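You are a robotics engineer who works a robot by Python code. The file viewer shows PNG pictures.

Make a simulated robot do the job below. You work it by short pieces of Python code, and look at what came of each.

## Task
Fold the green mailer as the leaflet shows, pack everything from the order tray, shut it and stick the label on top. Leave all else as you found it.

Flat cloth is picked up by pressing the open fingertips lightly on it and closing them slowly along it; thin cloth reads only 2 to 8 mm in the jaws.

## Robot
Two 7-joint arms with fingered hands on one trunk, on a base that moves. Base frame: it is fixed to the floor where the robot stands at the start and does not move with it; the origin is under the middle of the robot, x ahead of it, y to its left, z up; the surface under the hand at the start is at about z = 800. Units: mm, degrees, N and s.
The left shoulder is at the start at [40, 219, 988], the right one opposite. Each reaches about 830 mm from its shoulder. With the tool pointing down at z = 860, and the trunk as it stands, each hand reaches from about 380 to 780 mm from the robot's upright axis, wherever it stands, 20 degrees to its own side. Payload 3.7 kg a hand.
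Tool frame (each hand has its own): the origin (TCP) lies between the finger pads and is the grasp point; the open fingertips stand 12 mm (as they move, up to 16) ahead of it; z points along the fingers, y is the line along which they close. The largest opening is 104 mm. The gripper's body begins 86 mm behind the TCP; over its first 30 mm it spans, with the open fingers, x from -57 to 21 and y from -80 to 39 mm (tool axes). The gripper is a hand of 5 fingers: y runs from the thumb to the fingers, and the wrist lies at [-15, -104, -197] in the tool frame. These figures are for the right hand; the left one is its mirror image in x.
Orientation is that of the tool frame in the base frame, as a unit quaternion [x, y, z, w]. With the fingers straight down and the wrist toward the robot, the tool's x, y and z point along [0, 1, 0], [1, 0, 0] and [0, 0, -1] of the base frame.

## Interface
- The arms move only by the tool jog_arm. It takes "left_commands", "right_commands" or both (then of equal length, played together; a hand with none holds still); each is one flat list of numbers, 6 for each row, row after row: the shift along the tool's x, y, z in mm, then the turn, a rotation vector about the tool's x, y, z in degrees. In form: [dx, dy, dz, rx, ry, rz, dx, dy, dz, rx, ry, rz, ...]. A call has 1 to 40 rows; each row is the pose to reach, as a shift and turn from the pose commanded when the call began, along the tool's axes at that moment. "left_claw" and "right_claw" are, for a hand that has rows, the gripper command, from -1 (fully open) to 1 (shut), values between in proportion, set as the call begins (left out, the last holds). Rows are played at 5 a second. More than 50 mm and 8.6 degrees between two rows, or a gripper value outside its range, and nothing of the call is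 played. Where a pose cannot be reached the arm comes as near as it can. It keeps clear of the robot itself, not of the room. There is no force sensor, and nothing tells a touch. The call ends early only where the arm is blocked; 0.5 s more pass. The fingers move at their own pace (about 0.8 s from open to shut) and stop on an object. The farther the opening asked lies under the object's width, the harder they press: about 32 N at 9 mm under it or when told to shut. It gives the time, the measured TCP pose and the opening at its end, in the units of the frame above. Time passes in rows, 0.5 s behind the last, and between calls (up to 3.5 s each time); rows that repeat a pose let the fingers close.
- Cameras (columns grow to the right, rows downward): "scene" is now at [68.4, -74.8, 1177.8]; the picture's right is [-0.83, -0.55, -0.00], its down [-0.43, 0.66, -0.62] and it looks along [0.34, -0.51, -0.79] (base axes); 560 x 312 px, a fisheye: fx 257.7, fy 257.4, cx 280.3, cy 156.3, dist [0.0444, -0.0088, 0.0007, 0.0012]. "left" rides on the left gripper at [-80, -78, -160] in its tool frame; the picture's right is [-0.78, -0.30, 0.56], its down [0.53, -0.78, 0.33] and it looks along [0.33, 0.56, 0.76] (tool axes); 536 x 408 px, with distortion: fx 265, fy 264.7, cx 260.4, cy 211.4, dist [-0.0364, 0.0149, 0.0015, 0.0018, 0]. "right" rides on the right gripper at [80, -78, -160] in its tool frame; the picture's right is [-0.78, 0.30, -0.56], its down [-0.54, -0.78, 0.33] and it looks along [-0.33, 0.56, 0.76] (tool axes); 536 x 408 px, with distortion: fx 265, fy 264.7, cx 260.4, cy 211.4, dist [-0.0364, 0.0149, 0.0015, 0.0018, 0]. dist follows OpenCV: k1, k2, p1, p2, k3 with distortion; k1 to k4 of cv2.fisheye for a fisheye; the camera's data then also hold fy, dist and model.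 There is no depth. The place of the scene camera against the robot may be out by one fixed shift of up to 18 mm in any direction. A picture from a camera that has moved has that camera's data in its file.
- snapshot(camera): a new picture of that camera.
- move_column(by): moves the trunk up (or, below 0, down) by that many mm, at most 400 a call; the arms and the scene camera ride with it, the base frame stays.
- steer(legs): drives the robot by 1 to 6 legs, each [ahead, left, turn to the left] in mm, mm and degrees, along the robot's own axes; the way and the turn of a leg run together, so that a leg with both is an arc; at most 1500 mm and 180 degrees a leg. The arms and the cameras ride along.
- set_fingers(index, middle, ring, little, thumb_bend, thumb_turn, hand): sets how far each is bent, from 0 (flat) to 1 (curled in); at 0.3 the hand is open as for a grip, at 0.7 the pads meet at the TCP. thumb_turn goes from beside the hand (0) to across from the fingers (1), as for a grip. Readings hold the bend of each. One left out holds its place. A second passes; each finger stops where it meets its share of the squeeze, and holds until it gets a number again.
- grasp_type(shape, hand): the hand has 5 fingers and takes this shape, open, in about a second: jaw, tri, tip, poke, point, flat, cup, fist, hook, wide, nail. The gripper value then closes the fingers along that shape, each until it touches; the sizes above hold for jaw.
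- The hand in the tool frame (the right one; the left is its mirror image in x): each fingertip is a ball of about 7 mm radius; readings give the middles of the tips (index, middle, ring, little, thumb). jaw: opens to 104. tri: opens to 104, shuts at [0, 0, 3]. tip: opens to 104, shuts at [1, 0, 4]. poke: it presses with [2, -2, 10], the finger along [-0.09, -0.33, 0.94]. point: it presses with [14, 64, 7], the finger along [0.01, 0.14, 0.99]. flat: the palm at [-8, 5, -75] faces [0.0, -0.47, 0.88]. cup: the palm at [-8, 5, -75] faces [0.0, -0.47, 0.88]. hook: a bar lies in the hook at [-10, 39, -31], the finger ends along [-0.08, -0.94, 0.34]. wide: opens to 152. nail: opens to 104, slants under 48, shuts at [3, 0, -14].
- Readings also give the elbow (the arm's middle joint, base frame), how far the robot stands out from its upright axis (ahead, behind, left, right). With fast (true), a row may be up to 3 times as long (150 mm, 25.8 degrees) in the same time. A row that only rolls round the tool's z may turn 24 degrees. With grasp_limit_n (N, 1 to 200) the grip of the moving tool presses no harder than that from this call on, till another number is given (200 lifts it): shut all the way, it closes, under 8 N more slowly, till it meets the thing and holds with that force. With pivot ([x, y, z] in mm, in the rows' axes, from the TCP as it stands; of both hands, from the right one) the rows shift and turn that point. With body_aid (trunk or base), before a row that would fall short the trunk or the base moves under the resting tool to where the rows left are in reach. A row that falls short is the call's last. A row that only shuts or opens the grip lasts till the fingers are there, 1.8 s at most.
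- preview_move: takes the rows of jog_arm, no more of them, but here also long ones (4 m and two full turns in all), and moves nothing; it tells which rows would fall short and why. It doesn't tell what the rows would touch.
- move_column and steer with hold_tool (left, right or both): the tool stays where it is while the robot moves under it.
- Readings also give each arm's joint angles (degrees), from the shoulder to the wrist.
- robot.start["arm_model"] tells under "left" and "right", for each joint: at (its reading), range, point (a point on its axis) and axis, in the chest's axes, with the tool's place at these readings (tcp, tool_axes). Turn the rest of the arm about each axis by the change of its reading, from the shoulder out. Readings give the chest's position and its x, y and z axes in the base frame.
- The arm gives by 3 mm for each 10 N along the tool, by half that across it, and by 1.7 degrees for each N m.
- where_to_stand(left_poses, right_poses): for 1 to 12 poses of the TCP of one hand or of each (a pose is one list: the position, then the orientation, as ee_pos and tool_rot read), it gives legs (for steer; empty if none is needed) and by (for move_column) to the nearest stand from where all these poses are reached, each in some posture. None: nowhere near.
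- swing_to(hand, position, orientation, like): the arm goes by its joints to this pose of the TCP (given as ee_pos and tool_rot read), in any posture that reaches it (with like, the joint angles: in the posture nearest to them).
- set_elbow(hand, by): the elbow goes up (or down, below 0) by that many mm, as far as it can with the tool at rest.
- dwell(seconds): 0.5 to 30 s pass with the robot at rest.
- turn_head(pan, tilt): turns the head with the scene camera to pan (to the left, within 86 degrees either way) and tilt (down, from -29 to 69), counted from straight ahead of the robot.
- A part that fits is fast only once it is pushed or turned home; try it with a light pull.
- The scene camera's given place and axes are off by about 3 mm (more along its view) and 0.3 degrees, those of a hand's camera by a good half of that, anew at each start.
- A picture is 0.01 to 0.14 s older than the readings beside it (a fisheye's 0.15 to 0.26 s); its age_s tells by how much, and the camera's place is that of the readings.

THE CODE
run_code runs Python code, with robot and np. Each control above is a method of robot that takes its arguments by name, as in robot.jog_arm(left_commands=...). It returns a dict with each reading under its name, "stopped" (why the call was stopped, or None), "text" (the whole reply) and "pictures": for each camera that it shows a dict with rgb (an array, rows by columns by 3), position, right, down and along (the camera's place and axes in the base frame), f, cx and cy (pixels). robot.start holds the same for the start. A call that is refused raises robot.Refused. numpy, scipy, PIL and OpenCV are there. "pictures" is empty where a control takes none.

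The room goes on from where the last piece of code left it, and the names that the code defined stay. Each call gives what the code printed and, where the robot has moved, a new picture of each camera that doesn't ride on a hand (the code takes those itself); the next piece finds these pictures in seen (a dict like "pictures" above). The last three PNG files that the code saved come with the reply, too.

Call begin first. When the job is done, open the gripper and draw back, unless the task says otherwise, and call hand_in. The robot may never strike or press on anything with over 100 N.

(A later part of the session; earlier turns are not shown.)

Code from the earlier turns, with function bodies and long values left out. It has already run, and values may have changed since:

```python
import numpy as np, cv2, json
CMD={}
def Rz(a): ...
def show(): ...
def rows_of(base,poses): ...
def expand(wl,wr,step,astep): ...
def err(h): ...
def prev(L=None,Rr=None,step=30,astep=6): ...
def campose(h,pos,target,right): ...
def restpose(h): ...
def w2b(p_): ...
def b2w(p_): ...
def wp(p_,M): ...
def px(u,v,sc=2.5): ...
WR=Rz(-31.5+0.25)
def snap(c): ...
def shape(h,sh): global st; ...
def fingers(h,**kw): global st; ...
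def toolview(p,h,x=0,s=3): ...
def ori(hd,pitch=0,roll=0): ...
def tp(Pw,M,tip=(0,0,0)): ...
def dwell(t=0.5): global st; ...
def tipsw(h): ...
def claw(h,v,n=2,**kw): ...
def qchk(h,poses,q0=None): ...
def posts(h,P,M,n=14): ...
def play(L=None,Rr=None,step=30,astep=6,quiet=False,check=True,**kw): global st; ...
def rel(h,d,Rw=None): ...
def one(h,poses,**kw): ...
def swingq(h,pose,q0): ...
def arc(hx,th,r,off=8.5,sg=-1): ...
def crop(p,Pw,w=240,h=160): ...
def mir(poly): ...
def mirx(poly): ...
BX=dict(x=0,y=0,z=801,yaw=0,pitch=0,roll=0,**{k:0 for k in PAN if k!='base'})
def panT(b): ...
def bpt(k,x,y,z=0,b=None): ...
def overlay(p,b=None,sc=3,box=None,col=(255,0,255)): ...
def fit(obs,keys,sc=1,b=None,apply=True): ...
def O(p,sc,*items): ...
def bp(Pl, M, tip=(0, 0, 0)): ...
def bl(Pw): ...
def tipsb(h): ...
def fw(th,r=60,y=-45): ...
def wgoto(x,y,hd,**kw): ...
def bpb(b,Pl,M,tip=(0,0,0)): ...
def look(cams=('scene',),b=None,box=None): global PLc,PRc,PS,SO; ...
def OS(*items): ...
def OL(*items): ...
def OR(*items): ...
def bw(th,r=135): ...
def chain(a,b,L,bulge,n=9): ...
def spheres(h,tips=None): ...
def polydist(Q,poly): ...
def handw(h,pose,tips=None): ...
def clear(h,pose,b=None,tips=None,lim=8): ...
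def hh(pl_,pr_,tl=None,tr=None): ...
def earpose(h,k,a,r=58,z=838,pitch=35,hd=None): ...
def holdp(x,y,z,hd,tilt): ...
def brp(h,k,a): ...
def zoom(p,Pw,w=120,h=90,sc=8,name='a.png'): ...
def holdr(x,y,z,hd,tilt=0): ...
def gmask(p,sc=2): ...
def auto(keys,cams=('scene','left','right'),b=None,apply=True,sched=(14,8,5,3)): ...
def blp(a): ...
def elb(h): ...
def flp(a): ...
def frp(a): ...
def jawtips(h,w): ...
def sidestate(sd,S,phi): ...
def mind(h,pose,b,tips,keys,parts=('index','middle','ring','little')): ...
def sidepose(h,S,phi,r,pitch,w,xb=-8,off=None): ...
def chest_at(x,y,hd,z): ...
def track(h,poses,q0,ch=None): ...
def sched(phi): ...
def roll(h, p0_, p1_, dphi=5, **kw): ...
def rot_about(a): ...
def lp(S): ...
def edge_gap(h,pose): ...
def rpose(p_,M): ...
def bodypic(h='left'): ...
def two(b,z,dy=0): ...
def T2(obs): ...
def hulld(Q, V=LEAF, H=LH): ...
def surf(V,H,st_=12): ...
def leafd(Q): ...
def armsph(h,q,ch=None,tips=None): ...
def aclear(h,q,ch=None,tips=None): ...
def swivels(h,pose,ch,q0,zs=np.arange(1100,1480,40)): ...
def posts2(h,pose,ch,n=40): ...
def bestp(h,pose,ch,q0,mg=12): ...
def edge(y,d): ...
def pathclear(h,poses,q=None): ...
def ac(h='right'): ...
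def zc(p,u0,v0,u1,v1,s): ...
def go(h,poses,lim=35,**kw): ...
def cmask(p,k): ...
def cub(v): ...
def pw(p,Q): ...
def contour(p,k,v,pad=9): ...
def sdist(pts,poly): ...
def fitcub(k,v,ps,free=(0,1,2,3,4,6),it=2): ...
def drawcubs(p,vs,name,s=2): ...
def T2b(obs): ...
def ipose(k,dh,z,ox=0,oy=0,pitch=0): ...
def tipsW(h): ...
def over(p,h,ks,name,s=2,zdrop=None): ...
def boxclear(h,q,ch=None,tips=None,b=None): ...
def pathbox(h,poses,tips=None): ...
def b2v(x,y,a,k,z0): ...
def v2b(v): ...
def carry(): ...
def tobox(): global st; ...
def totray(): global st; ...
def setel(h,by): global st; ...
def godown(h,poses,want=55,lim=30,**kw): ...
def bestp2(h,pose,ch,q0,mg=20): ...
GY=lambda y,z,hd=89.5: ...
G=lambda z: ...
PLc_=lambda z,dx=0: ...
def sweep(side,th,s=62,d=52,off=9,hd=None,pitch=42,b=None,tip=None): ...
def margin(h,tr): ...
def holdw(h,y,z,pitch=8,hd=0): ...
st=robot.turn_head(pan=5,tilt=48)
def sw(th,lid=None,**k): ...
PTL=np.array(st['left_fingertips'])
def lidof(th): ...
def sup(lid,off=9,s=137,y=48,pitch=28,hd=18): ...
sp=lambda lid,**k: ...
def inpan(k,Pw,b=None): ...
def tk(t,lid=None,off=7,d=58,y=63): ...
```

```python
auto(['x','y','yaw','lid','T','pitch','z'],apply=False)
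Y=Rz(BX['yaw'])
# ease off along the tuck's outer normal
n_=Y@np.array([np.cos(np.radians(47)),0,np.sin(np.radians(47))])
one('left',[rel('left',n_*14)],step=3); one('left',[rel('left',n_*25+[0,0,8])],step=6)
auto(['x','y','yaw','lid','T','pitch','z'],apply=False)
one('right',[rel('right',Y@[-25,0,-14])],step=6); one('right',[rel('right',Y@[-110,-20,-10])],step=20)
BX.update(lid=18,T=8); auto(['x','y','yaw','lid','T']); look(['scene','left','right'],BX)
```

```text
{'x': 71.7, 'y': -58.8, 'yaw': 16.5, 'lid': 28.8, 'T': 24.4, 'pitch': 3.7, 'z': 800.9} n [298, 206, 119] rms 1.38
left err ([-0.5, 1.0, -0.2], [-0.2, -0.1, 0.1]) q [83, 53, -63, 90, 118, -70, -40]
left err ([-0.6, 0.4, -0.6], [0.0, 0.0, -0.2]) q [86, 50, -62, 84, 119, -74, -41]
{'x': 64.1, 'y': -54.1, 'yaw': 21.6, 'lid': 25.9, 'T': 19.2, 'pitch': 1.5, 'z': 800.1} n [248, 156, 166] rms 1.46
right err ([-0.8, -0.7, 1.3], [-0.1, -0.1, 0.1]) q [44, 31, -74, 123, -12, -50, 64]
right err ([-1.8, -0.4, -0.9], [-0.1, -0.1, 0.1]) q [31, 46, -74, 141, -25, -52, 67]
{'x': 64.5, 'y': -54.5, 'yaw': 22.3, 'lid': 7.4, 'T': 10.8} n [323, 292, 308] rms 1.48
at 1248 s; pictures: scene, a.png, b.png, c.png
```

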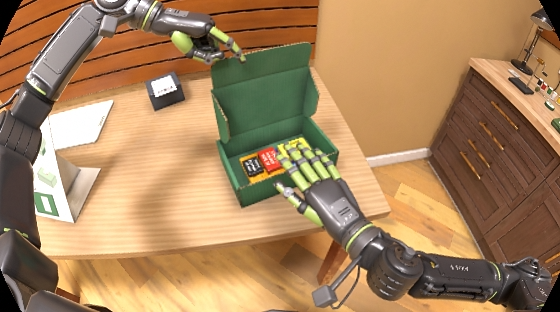

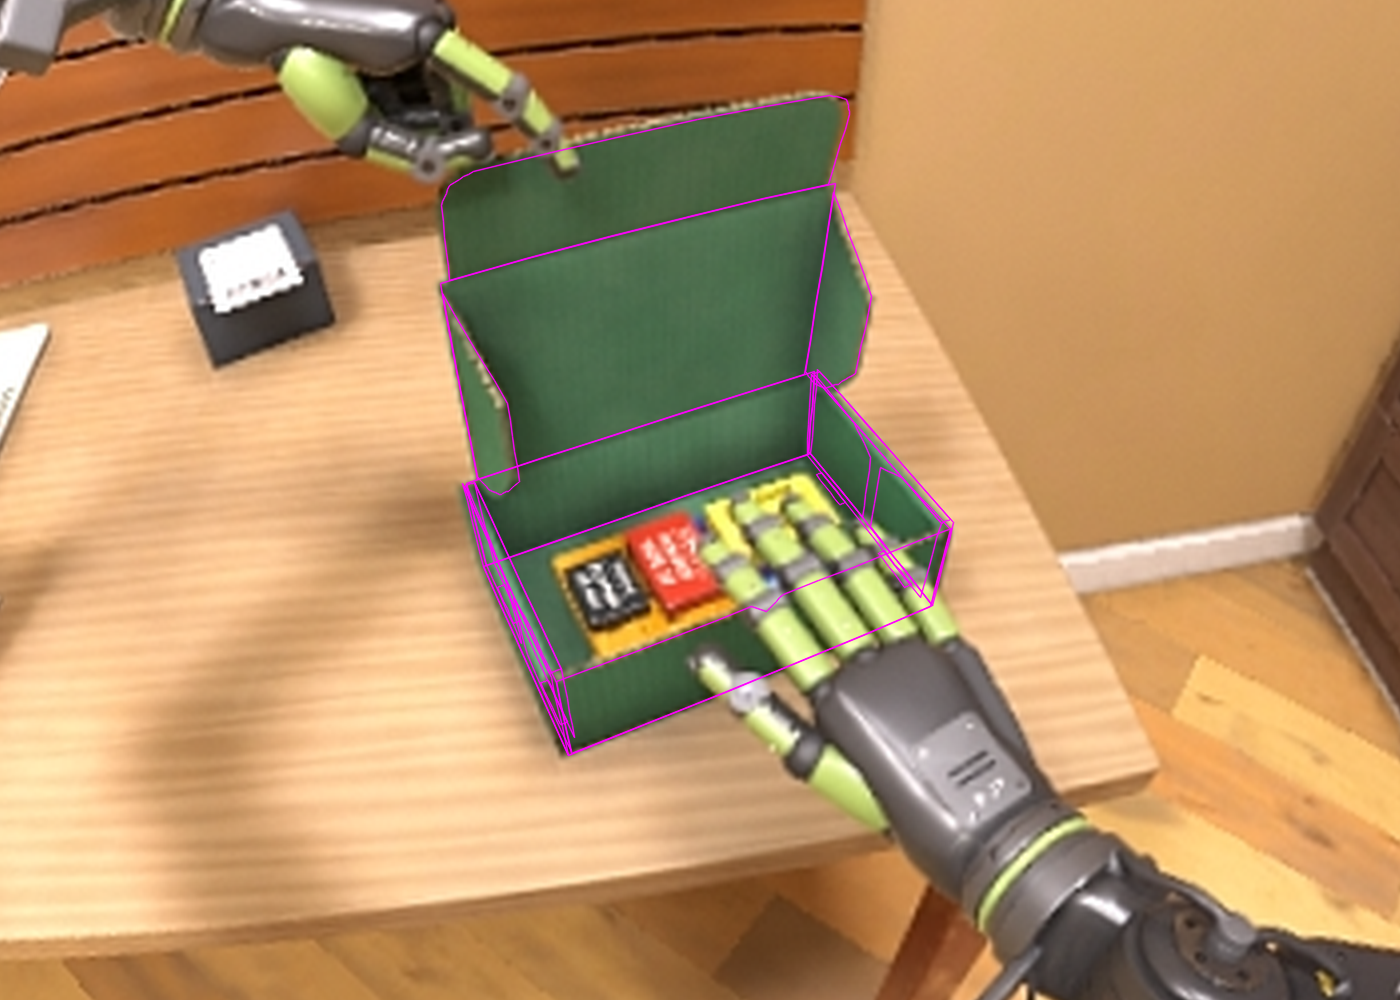

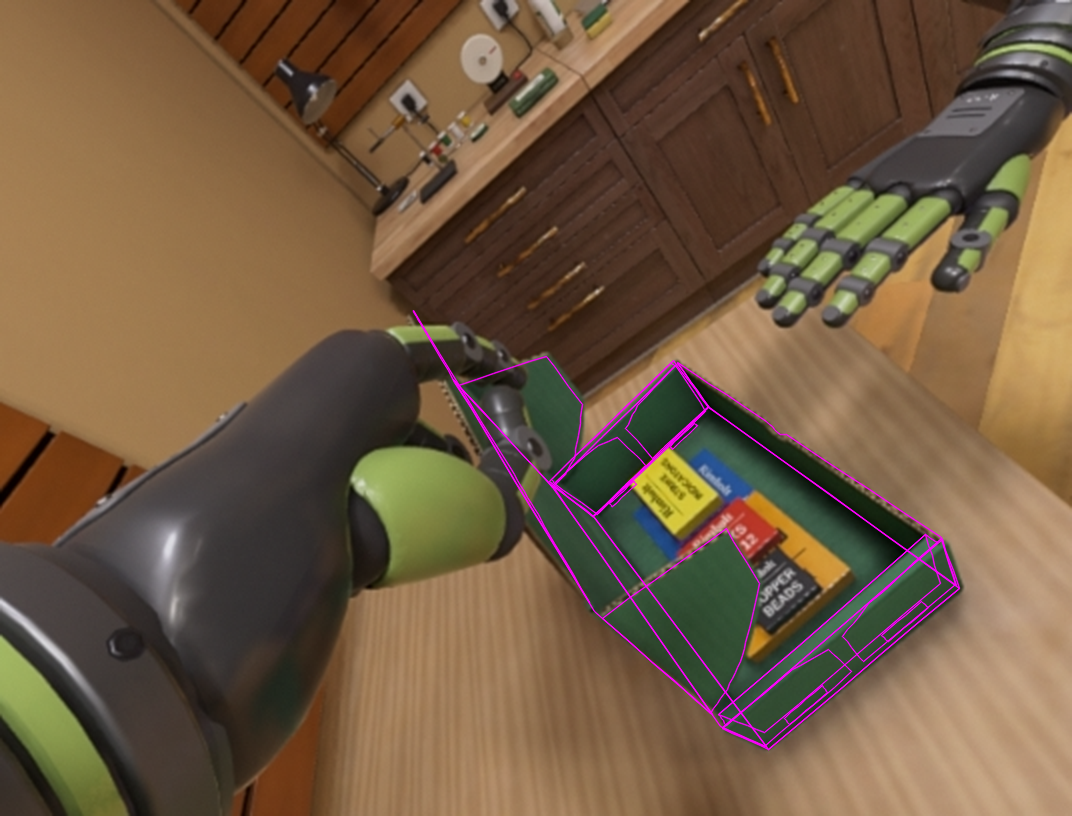

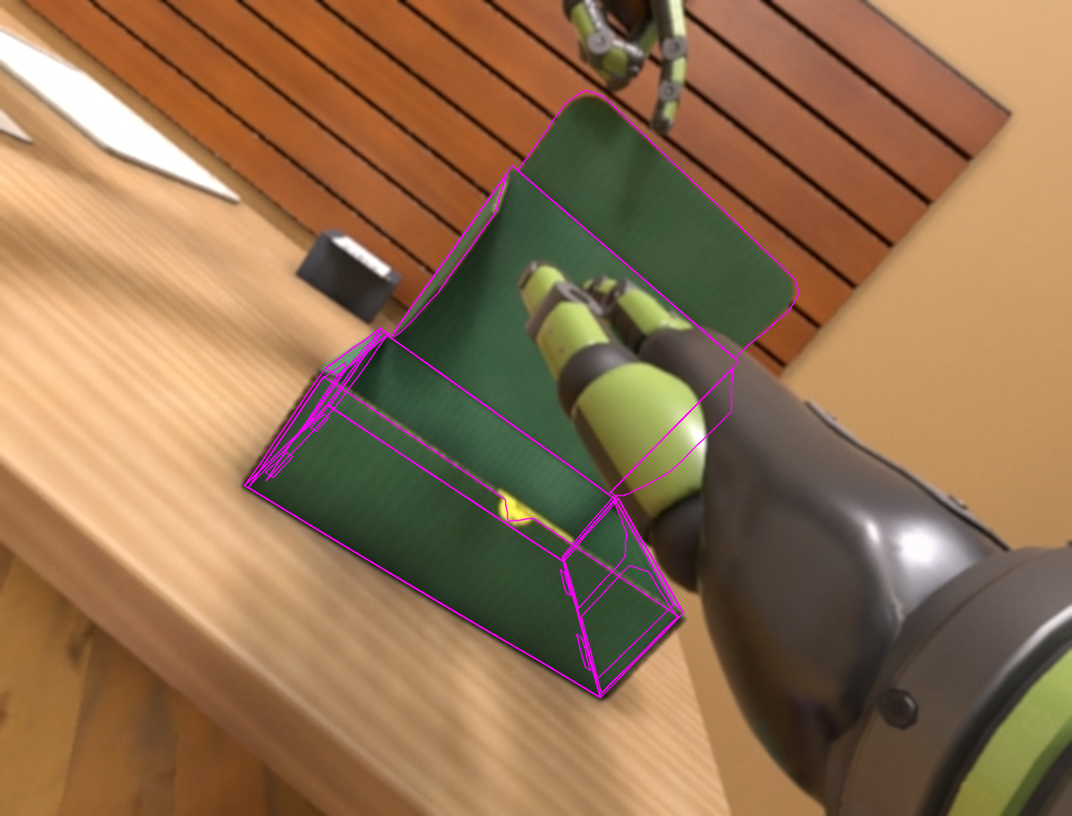

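```python
one('left',[rel('left',[-10,60,40])]); go('left',[bp([-60,260,1120],ori(-70,10))])
one('right',[bp([-160,-80,1080],ori(10,25))])
shape('left','jaw'); shape('right','jaw'); claw('left',1-36/52,2); claw('right',1-36/52,2)
def tpin(t,lid,lead=0,d=48,y=-50,off=0,b0=None):
    b=dict(b0 or BX,lid=lid,T=t); return tp(bpt('T',320+d,y,-off,b),Rz(b['yaw'])@ori(0,lid+t+lead),(0,0,3)),b
def shold(z,x=-54,roll=-14): return bp([x,124.5,z],ori(-90,8,-roll))
for ro in (-14,14,0):
    print(ro,clear('left',shold(858,roll=ro),dict(BX,lid=12),jawtips('left',9),lim=10))
for t,lid,lead in((11,8,0),(30,10,8),(60,8,4),(95,3,-6)):
    ps,b=tpin(t,lid,lead); print(t,clear('right',ps,b,jawtips('right',3),lim=12),hh(shold(858),ps,jawtips('left',9),jawtips('right',3)))
for base in [(-420,-120,10),(-440,-120,10),(-440,-180,18)]:
  for cz in (1150,1080):
    ch=chest_at(*base,cz); print(base,cz,track('right',[tpin(*a)[0] for a in ((11,8,0),(30,10,8),(60,8,4),(95,3,-6))],[60,50,-50,110,50,-70,40],ch),track('left',[shold(858)],[55,60,-60,100,110,-50,-50],ch))
```

```text
left err ([-0.1, -0.2, -0.7], [-0.0, -0.1, -0.2]) q [89, 55, -58, 80, 122, -84, -43]
left err ([0.2, 1.5, -1.2], [0.0, -0.3, 0.0]) q [92, 86, -56, 131, 106, -70, 12]
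left (('leaf', 'fore', 290), ('wall', 'palm', 597)) elbow [-316.  491. 1155.]
Traceback (most recent call last):
  File "code184", line 2, in <module>
    one('right',[bp([-160,-80,1080],ori(10,25))])
    ~~~^^^^^^^^^^^^^^^^^^^^^^^^^^^^^^^^^^^^^^^^^^
  File "code23", line 23, in one
    def one(h,poses,**kw): return play(poses,None,**kw) if h=='left' else play(None,poses,**kw)
                                                                          ~~~~^^^^^^^^^^^^^^^^^
  File "code23", line 9, in play
    raise RuntimeError('PREVIEW: '+'\n'.join(x for x in o['text'].split('\n') if 'fingertips' not in x))
RuntimeError: PREVIEW: right hand would fall short: row 2, 3, 4 (row 2: joint 4 at its end (1 is at the shoulder); short by 20.0 mm and 2.0 degrees; another posture of the arm reaches the last pose; with body_aid the robot looks for a place from which the rows are in reach)
at 1252 s; pictures: scene
```

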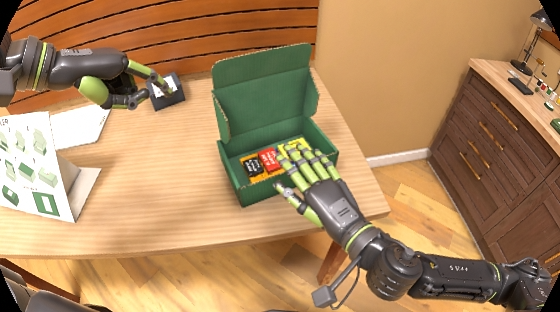

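```python
print(bl(b2w(CMD['right'][0])).round())
one('right',[bp([-110,-120,1060],ori(10,22))])
shape('left','jaw'); shape('right','jaw'); claw('left',1-36/52,2); claw('right',1-36/52,2)
def tpin(t,lid,lead=0,d=48,y=-50,off=0,b0=None):
    b=dict(b0 or BX,lid=lid,T=t); return tp(bpt('T',320+d,y,-off,b),Rz(b['yaw'])@ori(0,lid+t+lead),(0,0,3)),b
def shold(z,x=-54,roll=-14): return bp([x,124.5,z],ori(-90,8,-roll))
for ro in (-14,14,0):
    print(ro,clear('left',shold(858,roll=ro),dict(BX,lid=12),jawtips('left',9),lim=10))
for t,lid,lead in((11,8,0),(30,10,8),(60,8,4),(95,3,-6)):
    ps,b=tpin(t,lid,lead); print(t,clear('right',ps,b,jawtips('right',3),lim=12),hh(shold(858),ps,jawtips('left',9),jawtips('right',3)))
for base in [(-420,-120,10),(-450,-120,10),(-440,-180,18)]:
  for cz in (1150,1080):
    ch=chest_at(*base,cz); print(base,cz,track('right',[tpin(*a)[0] for a in ((11,8,0),(30,10,8),(60,8,4),(95,3,-6))],[60,50,-50,110,50,-70,40],ch),track('left',[shold(858)],[55,60,-60,100,110,-50,-50],ch))
```

```text
[-178.   36.  907.]
right err ([-1.3, -0.0, 0.6], [-0.0, 0.1, 0.3]) q [86, 56, -72, 117, 71, -49, 27]
-14 SL/thumbT:-1 IL/indexT:-0 IL/middleT:-0 PL/littleT:0 IL/littleT:0 IL/ringT:0 FL/thumbT:1 IL/index:4 FL/indexT:5 FL/middleT:5 FL/ringT:5 IL/thumbT:6 SL/indexT:7 SL/middleT:7 SL/littleT:7 SL/thumb:7 PL/little:7 IL/little:7 SL/ringT:7 IL/ring:8 F/index:8 IL/middle:8 PL/ringT:8 PL/index:8 FL/index:9 PL/ring:9 FL/thumb:9
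14 DL/palm:-7 SL/thumbT:-1 IL/indexT:-0 IL/middleT:-0 DL/little:0 IL/littleT:0 IL/ringT:0 FL/thumbT:1 DL/ring:2 IL/index:4 IL/little:5 FL/indexT:5 FL/middleT:5 FL/littleT:5 FL/ringT:5 IL/thumbT:6 SL/indexT:7 SL/middleT:7 SL/littleT:7 SL/thumb:7 SL/ringT:7 IL/ring:8 PL/index:8 IL/middle:8 PL/little:8 FL/index:9 FL/thumb:9
0 DL/palm:-1 SL/thumbT:-1 IL/indexT:-0 IL/middleT:-0 IL/littleT:0 IL/ringT:0 FL/thumbT:1 PL/littleT:4 IL/index:4 DL/little:4 IL/little:5 PL/little:5 FL/indexT:5 FL/middleT:5 FL/ringT:5 IL/thumbT:6 FL/littleT:7 SL/indexT:7 SL/middleT:7 SL/littleT:7 SL/thumb:7 SL/ringT:7 IL/ring:8 PL/index:8 IL/middle:8 FL/index:9 FL/thumb:9
11 T/indexT:0 T/middleT:0 T/thumbT:0 T/ringT:1 T/littleT:3 T/index:5 T/thumb:7 T/little:8 T/middle:9 T/ring:9 (200, 'palm', 'thumb')
30 T/indexT:-0 T/thumbT:-0 T/middleT:0 T/ringT:0 T/littleT:0 T/index:4 T/little:5 T/ring:8 T/middle:8 T/thumb:8 (181, 'palm', 'thumb')
60 T/indexT:0 T/thumbT:0 T/middleT:0 T/ringT:1 T/littleT:2 T/index:4 T/little:7 T/thumb:8 T/ring:9 T/middle:9 (118, 'palm', 'cam')
95 T/middleT:-0 T/indexT:-0 T/thumbT:-0 T/ringT:1 T/littleT:4 T/index:6 T/thumb:6 T/middle:10 T/ring:10 T/little:11 (67, 'index', 'cam')
(-420, -120, 10) 1150 [([76, 29, -56, 112, 39, -90, 53], 0.0), ([59, 37, -61, 131, -2, -76, 66], 0.1), ([45, 40, -70, 127, -49, -64, 88], 0.1), ([45, 36, -80, 109, -85, -70, 115], 0.1)] [([47, 52, -63, 122, 67, -49, -22], 0.1)]
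(-420, -120, 10) 1080 [([86, 26, -54, 107, 46, -94, 51], 0.1), ([70, 35, -57, 130, 11, -82, 63], 0.1), ([54, 40, -66, 132, -35, -67, 79], 0.1), ([50, 38, -76, 117, -74, -67, 106], 0.1)] [([58, 54, -61, 125, 75, -55, -18], 0.1)]
(-450, -120, 10) 1150 [([76, 28, -56, 106, 39, -85, 49], 0.0), ([58, 36, -58, 125, -1, -70, 63], 0.1), ([43, 38, -64, 122, -49, -57, 88], 0.1), ([44, 35, -75, 103, -86, -65, 119], 0.1)] [([51, 49, -65, 115, 70, -49, -26], 0.1)]
(-450, -120, 10) 1080 [([86, 26, -54, 100, 46, -90, 47], 0.0), ([69, 35, -55, 125, 11, -76, 60], 0.1), ([51, 38, -60, 127, -34, -60, 78], 0.1), ([48, 36, -71, 112, -76, -61, 109], 0.1)] [([61, 50, -63, 119, 77, -55, -21], 0.1)]
(-440, -180, 18) 1150 [([77, 28, -56, 108, 35, -92, 55], 0.1), ([62, 36, -64, 127, -5, -82, 69], 0.1), ([52, 39, -76, 123, -48, -74, 89], 0.1), ([50, 35, -85, 105, -79, -79, 112], 0.1)] [([57, 47, -68, 107, 84, -48, -42], 0.1)]
(-440, -180, 18) 1080 [([86, 26, -54, 103, 42, -96, 53], 0.1), ([73, 35, -61, 126, 7, -86, 66], 0.1), ([61, 39, -72, 128, -35, -76, 81], 0.1), ([57, 37, -82, 113, -70, -76, 104], 0.1)] [([65, 48, -66, 111, 89, -55, -37], 0.1)]
at 1259 s; pictures: scene
```

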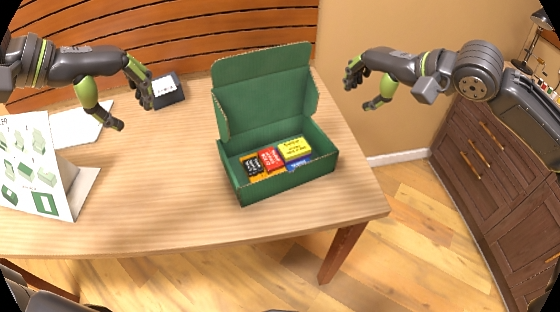

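```python
wgoto(-450,-120,10); st=robot.turn_head(pan=0,tilt=45); auto(['x','y','yaw','lid','T'],('scene',))
Lp=[shold(1000,x=-75),shold(905)]; Rp=[tpin(BX['T'],BX['lid'],d=130)[0],tpin(BX['T'],BX['lid'],d=95)[0]]
Rp=[(Rp[0][0]+WR@Rz(BX['yaw'])@np.array([-60,-20,0]),Rp[0][1])]+Rp
print(min(pathbox('left',Lp+[shold(885)])),min(pathbox('right',Rp))); print(min(pathclear('left',expand(Lp,None,30,6)['left'])))
play(Lp,Rp); auto(['x','y','yaw','lid','T']); look(['scene','left','right'],BX)
```

```text
base [-170.8, -205.3, -21.5] None
W [-445. -119.    0.] 9.8
{'x': 65.3, 'y': -54.0, 'yaw': 21.3, 'lid': 6.1, 'T': 14.7} n [335] rms 0.98
(((14, 'IL', 'indexT'), 128), 0.0, [66, 53, -77, 117, 77, -45, -23]) (((22, 'T', 'ring'), 203), 0.0, [88, 55, -71, 119, 66, -55, 37])
(256, 'fore', 553, 0.0, [68, 53, -75, 118, 79, -47, -22])
left err ([1.0, 1.4, -0.1], [0.1, 0.1, -0.1]) q [68, 54, -75, 118, 79, -47, -22]
right err ([-0.2, 2.6, -1.3], [0.0, -0.1, 0.4]) q [98, 34, -75, 108, 52, -79, 62]
{'x': 64.8, 'y': -54.1, 'yaw': 21.8, 'lid': 6.7, 'T': 11.4} n [309, 280, 57] rms 1.14
at 1266 s; pictures: scene, a.png, b.png, c.png
```

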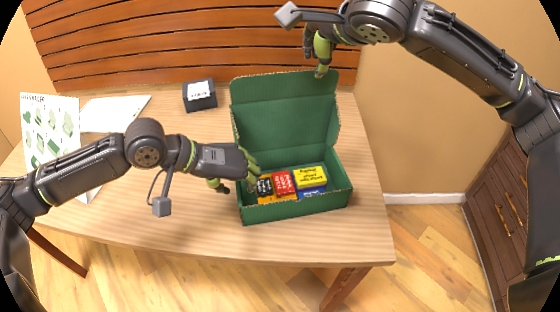

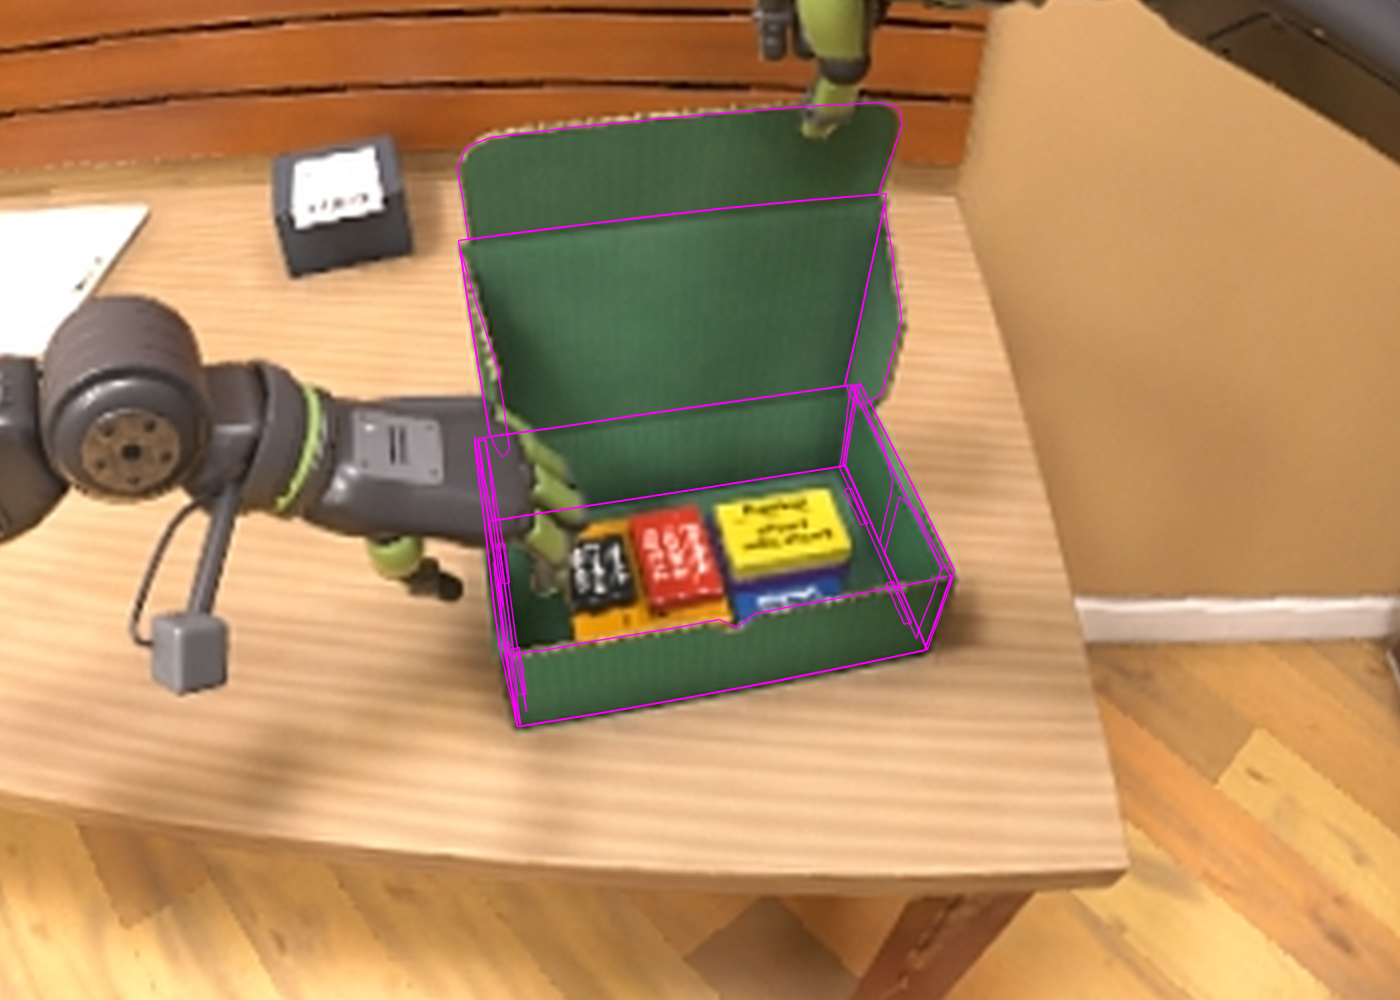

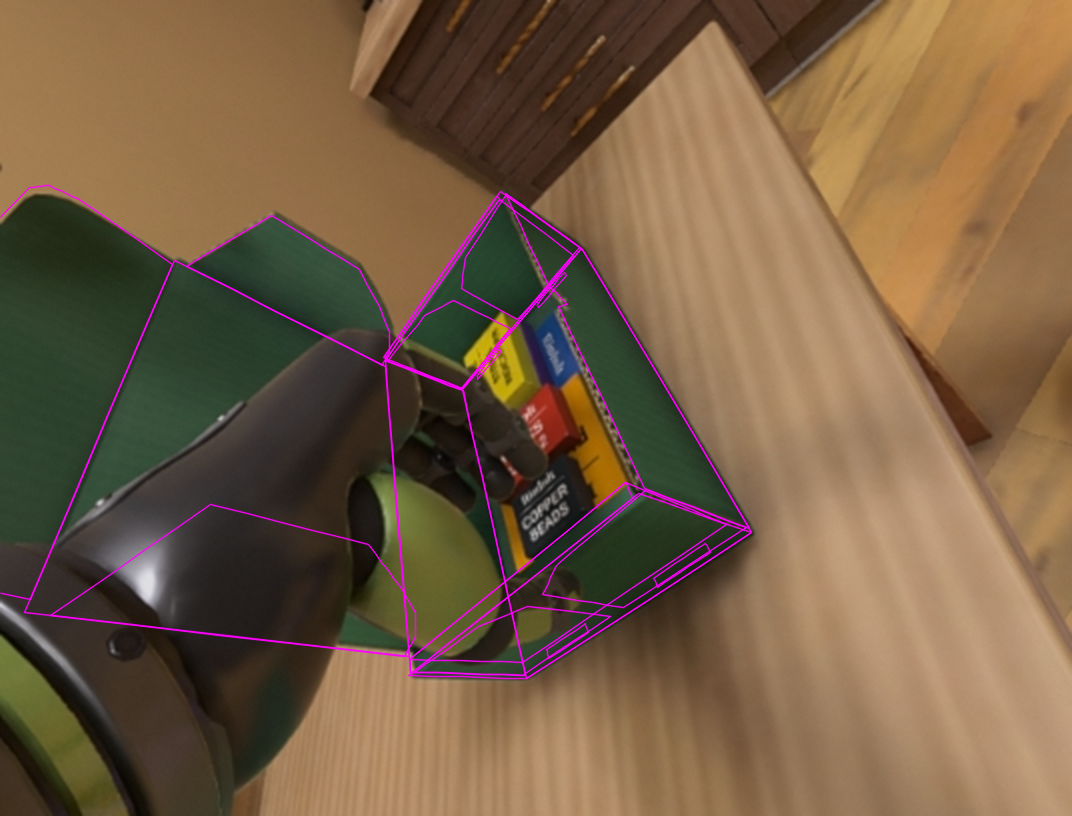

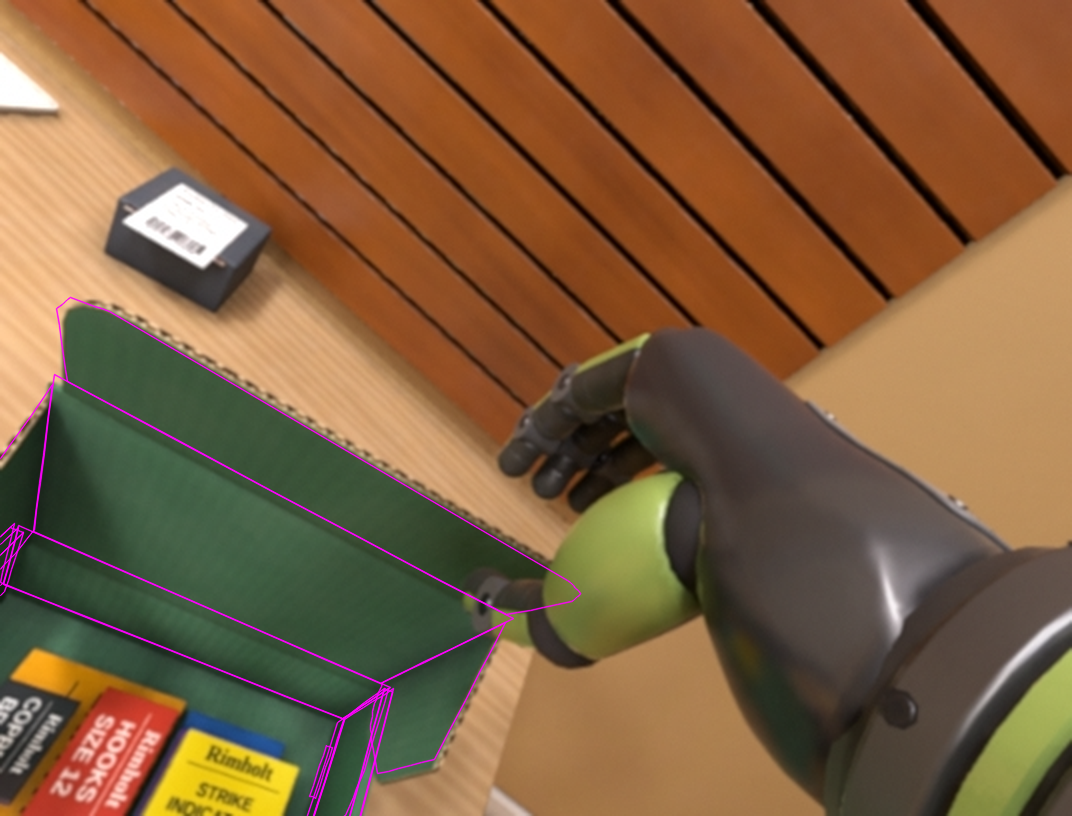

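```python
BX.update(lid=7.3,T=8.5)
one('left',[shold(880),shold(860)],step=10)
claw('left',1,6,grasp_limit_n=25); print(st['left_width'],st['left_fingertips'],err('left'))
one('left',[shold(856)]); 
auto(['x','y','yaw','lid','T'])
one('right',[tpin(BX['T'],BX['lid'],d=75)[0],tpin(BX['T'],BX['lid'],d=50)[0]],step=10)
claw('right',1,6,grasp_limit_n=28); print(st['right_width'],st['right_fingertips'],err('right'))
auto(['x','y','yaw','lid','T']); look(['scene','left','right'],BX); print([inpan('T',t) for t in tipsW('right')])
```

```text
left err ([0.8, -0.8, -1.3], [-0.1, 0.3, 0.1]) q [63, 53, -77, 116, 74, -42, -23]
1.1 [[-7.4, 6.1, 3.6], [10.5, 5.5, 3.5], [27.2, 5.0, 0.3], [42.8, 4.0, -13.2], [-1.0, -11.7, 2.9]] ([0.9, -0.8, -0.9], [0.1, 0.0, -0.1])
left err ([0.9, -0.8, 2.7], [-0.1, -0.1, -0.3]) q [63, 53, -77, 116, 74, -42, -24]
{'x': 70.8, 'y': -47.2, 'yaw': 25.9, 'lid': 7.4, 'T': 8.8} n [343, 273, 75] rms 1.1
right err ([-0.2, 2.2, -0.4], [-0.1, 0.1, 0.0]) q [94, 31, -76, 100, 54, -73, 55]
0.0 [[5.5, 3.8, 4.0], [-11.6, 5.3, 3.3], [-27.1, 4.0, 1.3], [-43.0, 3.6, -10.6], [-0.3, -6.2, 3.6]] ([0.3, 2.4, 0.0], [-0.2, 0.2, 0.6])
{'x': 70.2, 'y': -47.1, 'yaw': 25.9, 'lid': 7.9, 'T': 9.1} n [350, 266, 65] rms 1.23
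[array([368.6, -42.4,  -6.4]), array([369.3, -59.5,  -8.1]), array([371.3, -75. ,  -6.9]), array([383.3, -90.9,  -6.8]), array([369.1, -48.3,   3.6])]
at 1275 s; pictures: scene, a.png, b.png, c.png
```

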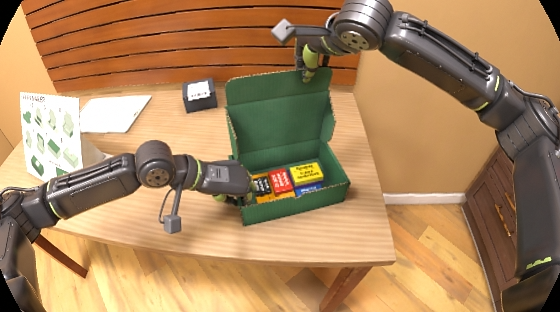

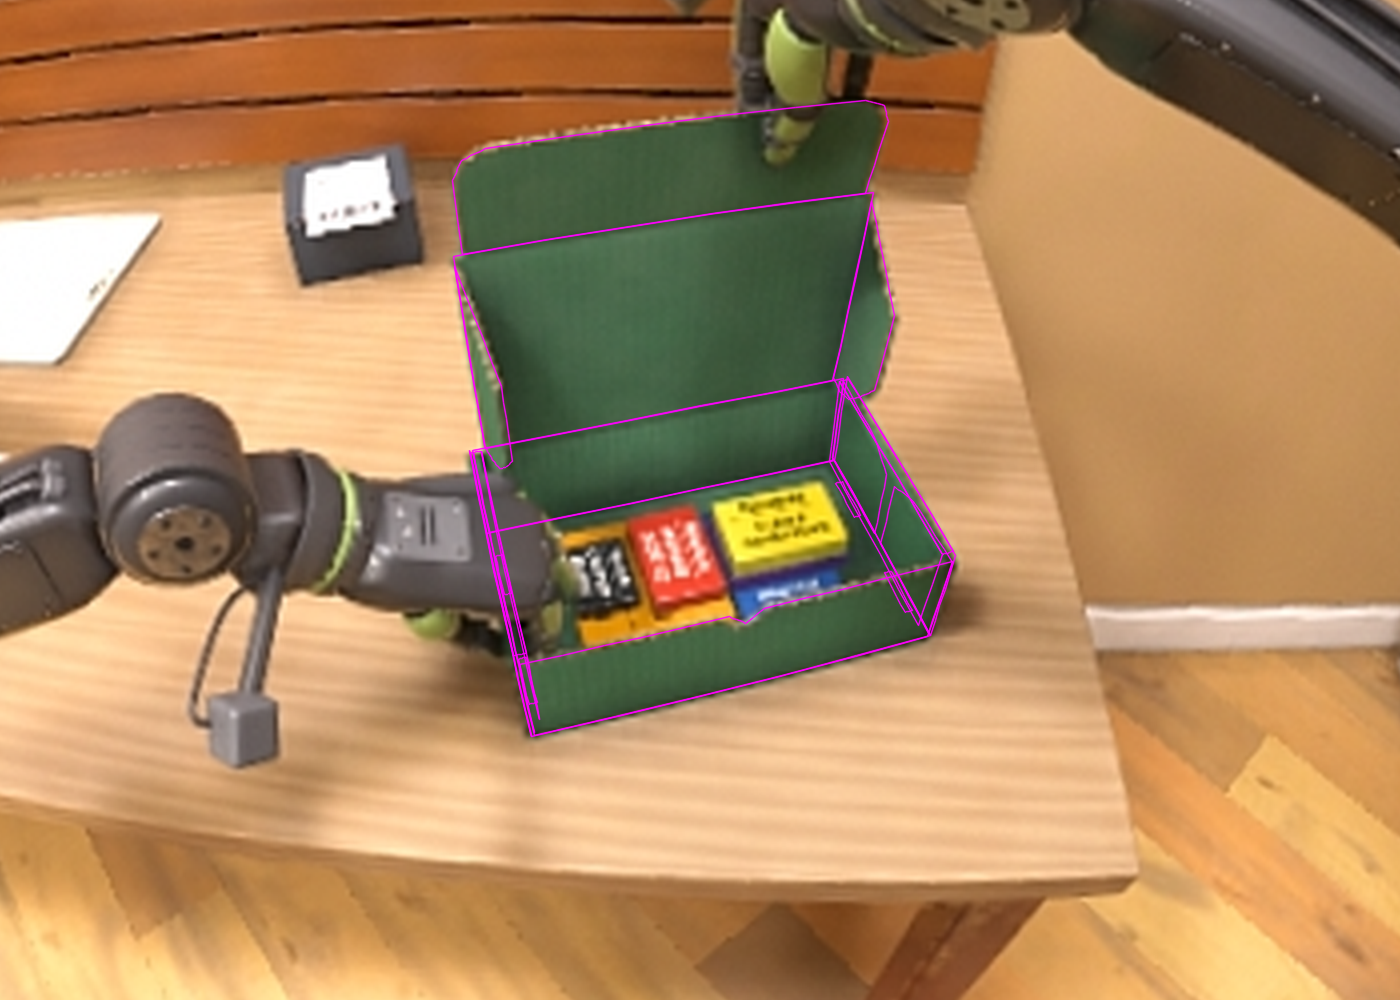

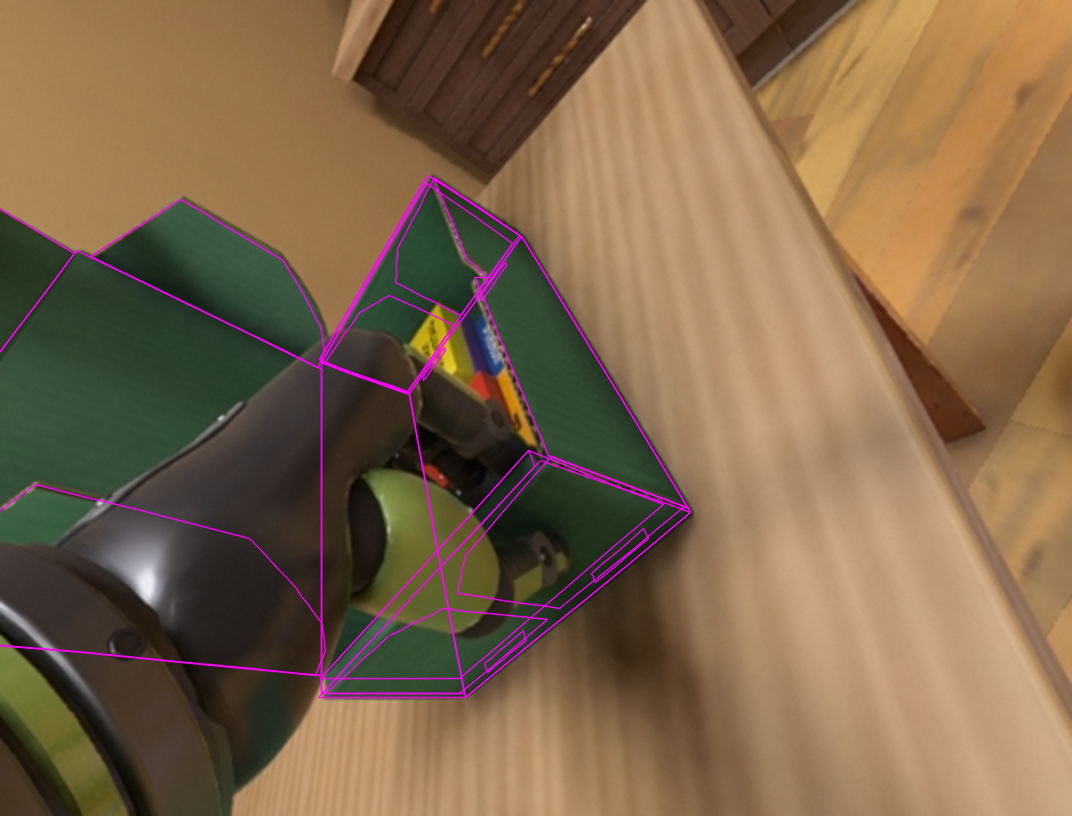

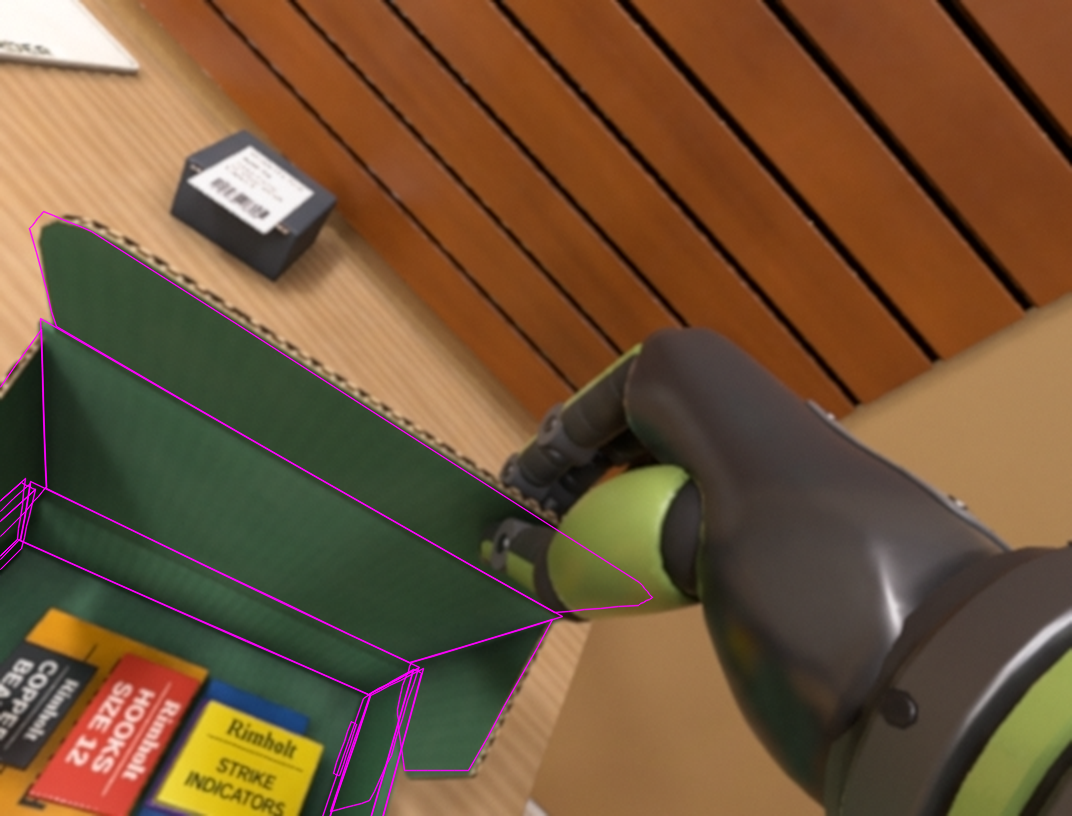

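```python
B0=dict(BX)
tq=lambda t,lid,lead,d=48.5: tpin(t,lid,lead,d=d,b0=B0)[0]
one('right',[tq(15,9,4,49.5),tq(22,9,8,48.5),tq(30,9,8,48),tq(38,8,8,48),tq(46,7,6,48)],step=6,astep=4)
BX.update(T=40,lid=9); auto(['x','y','yaw','lid','T']); look(['scene','left','right'],BX); print([inpan('T',t) for t in tipsW('right')],err('left'))
```

```text
right err ([-1.9, 2.8, 3.9], [-1.1, -0.2, 0.5]) q [71, 42, -81, 124, -18, -63, 87]
{'x': 71.2, 'y': -46.8, 'yaw': 25.9, 'lid': 9.3, 'T': 51.9} n [317, 261, 10] rms 1.3
[array([365.9, -42.1, -19.1]), array([365.9, -58.7, -18.3]), array([368.5, -75.2, -19.7]), array([380. , -90.3, -22.1]), array([368., -47.,  -7.])] ([-0.3, -0.1, 2.7], [0.0, 0.0, -0.2])
at 1278 s; pictures: scene, a.png, b.png, c.png
```

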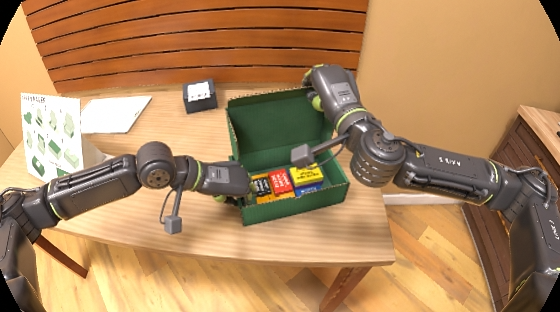

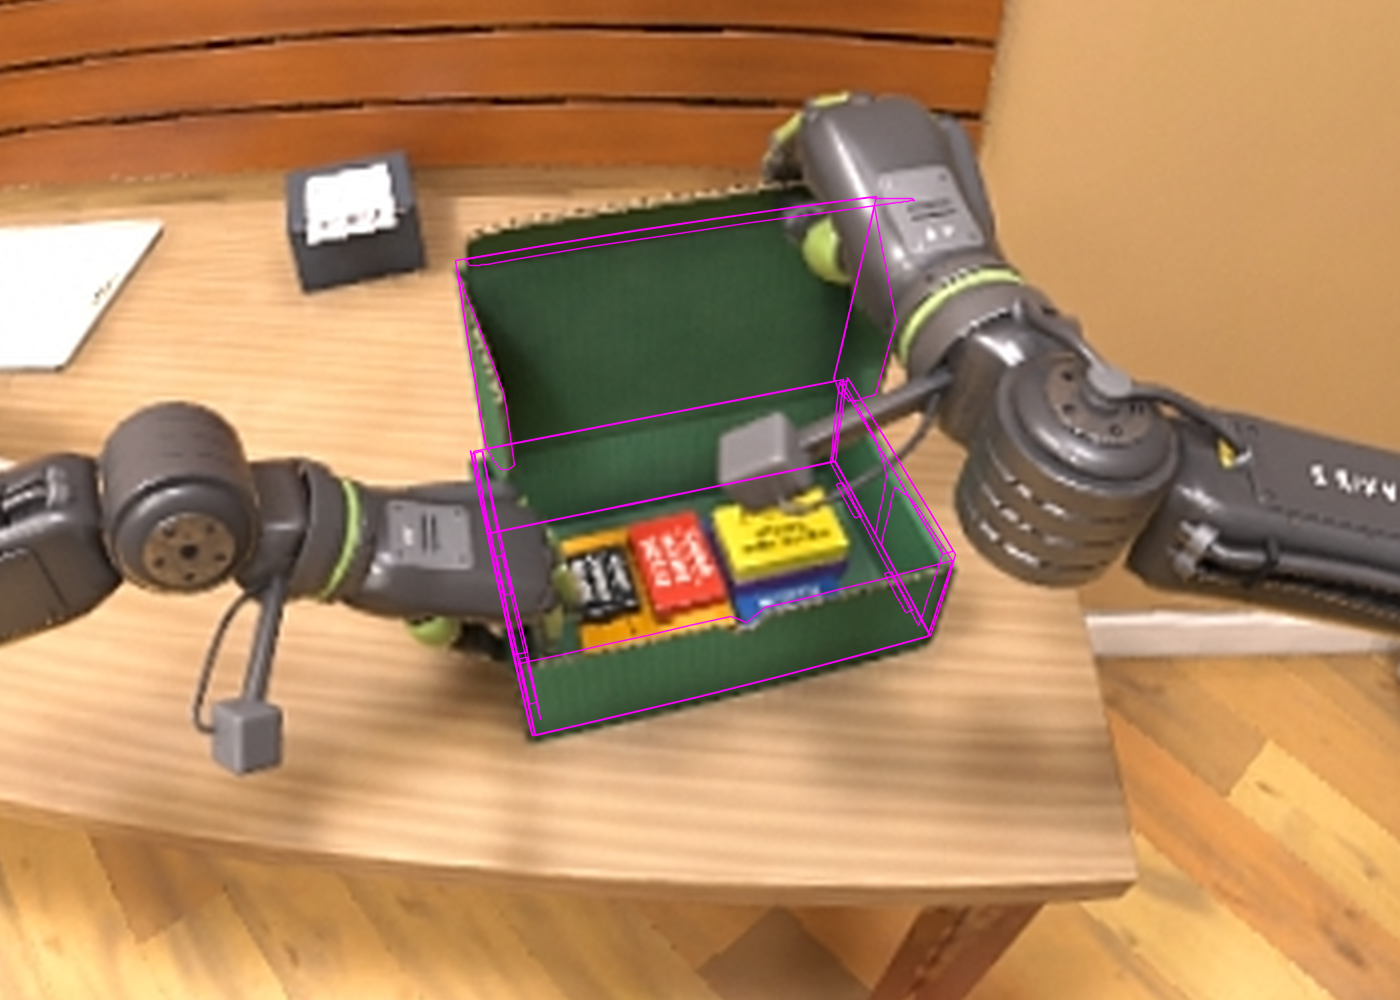

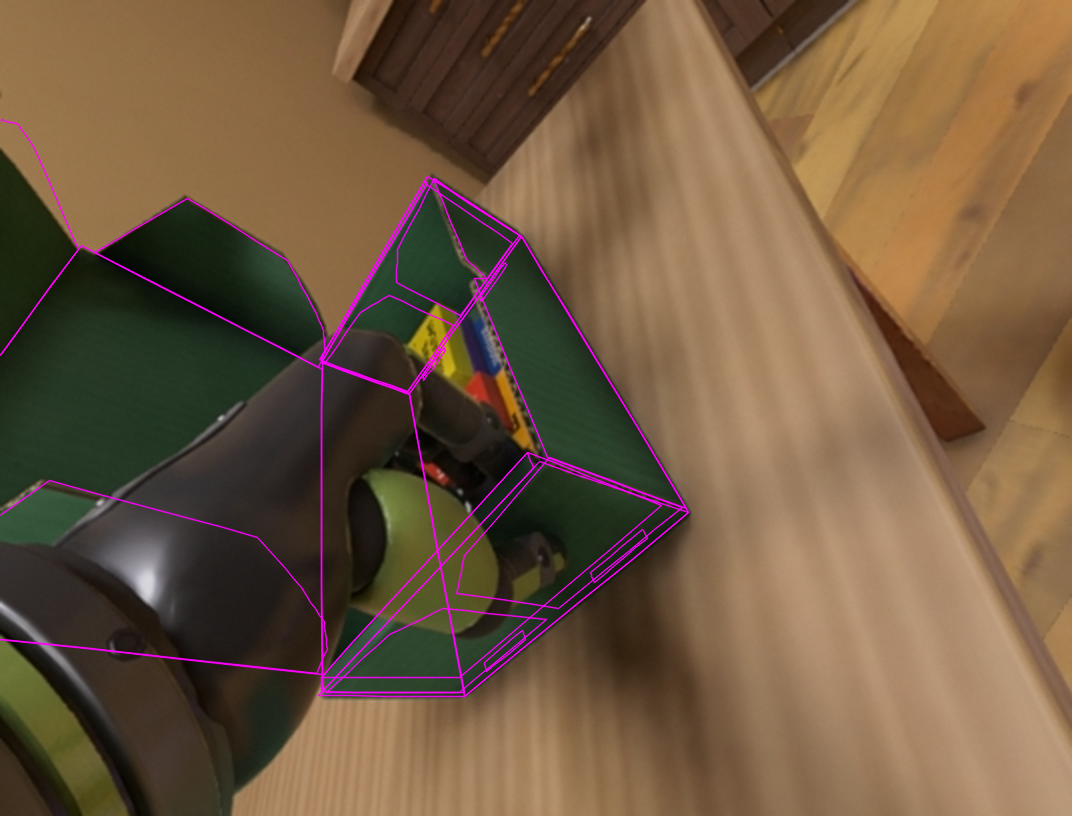

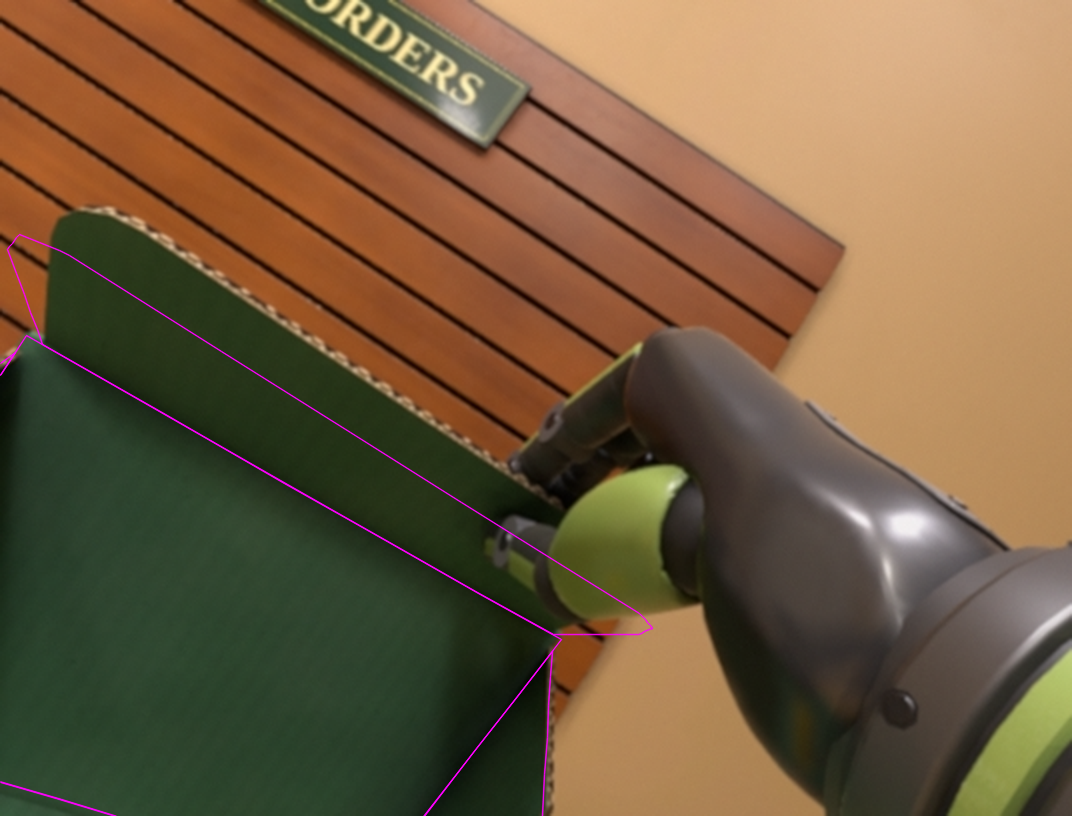

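```python
def Tfromtips():
    T_=tipsW('right'); m=((T_[0]+T_[1])/2+T_[4])/2; v=inpan('lid',m); return round(np.degrees(np.arctan2(v[2],v[0]-320)),1),round(np.hypot(v[2],v[0]-320),1)
print(Tfromtips())
B0=dict(BX)
one('right',[tq(t,l,le,48.5) for t,l,le in((52,7,4),(60,7,2),(68,6,0),(76,6,-2))],step=6,astep=4)
BX.update(T=72,lid=7); auto(['x','y','yaw','lid']); print(Tfromtips()); BX['T']=Tfromtips()[0]
one('right',[tq(t,l,le,48.5) for t,l,le in((84,5,-4),(91,4,-6),(97,3,-8))],step=6,astep=4)
BX.update(T=93,lid=4); auto(['x','y','yaw','lid']); print(Tfromtips()); BX['T']=Tfromtips()[0]; look(['scene','left','right'],BX); print(err('left'))
```

```text
(np.float64(36.6), np.float64(48.7))
right err ([-2.3, 2.9, 2.3], [-0.6, -0.0, 0.4]) q [57, 40, -83, 116, -62, -63, 108]
{'x': 73.7, 'y': -45.0, 'yaw': 27.1, 'lid': 8.4} n [248, 253, 42] rms 1.24
(np.float64(71.3), np.float64(48.9))
right err ([-1.6, 2.5, 3.4], [-0.4, -0.2, 0.4]) q [53, 35, -85, 103, -82, -68, 123]
{'x': 73.7, 'y': -45.1, 'yaw': 27.1, 'lid': 5.1} n [265, 246, 30] rms 1.26
(np.float64(90.5), np.float64(47.3))
([-0.1, -0.4, 2.5], [0.0, 0.2, -0.1])
at 1281 s; pictures: scene, a.png, b.png, c.png
```

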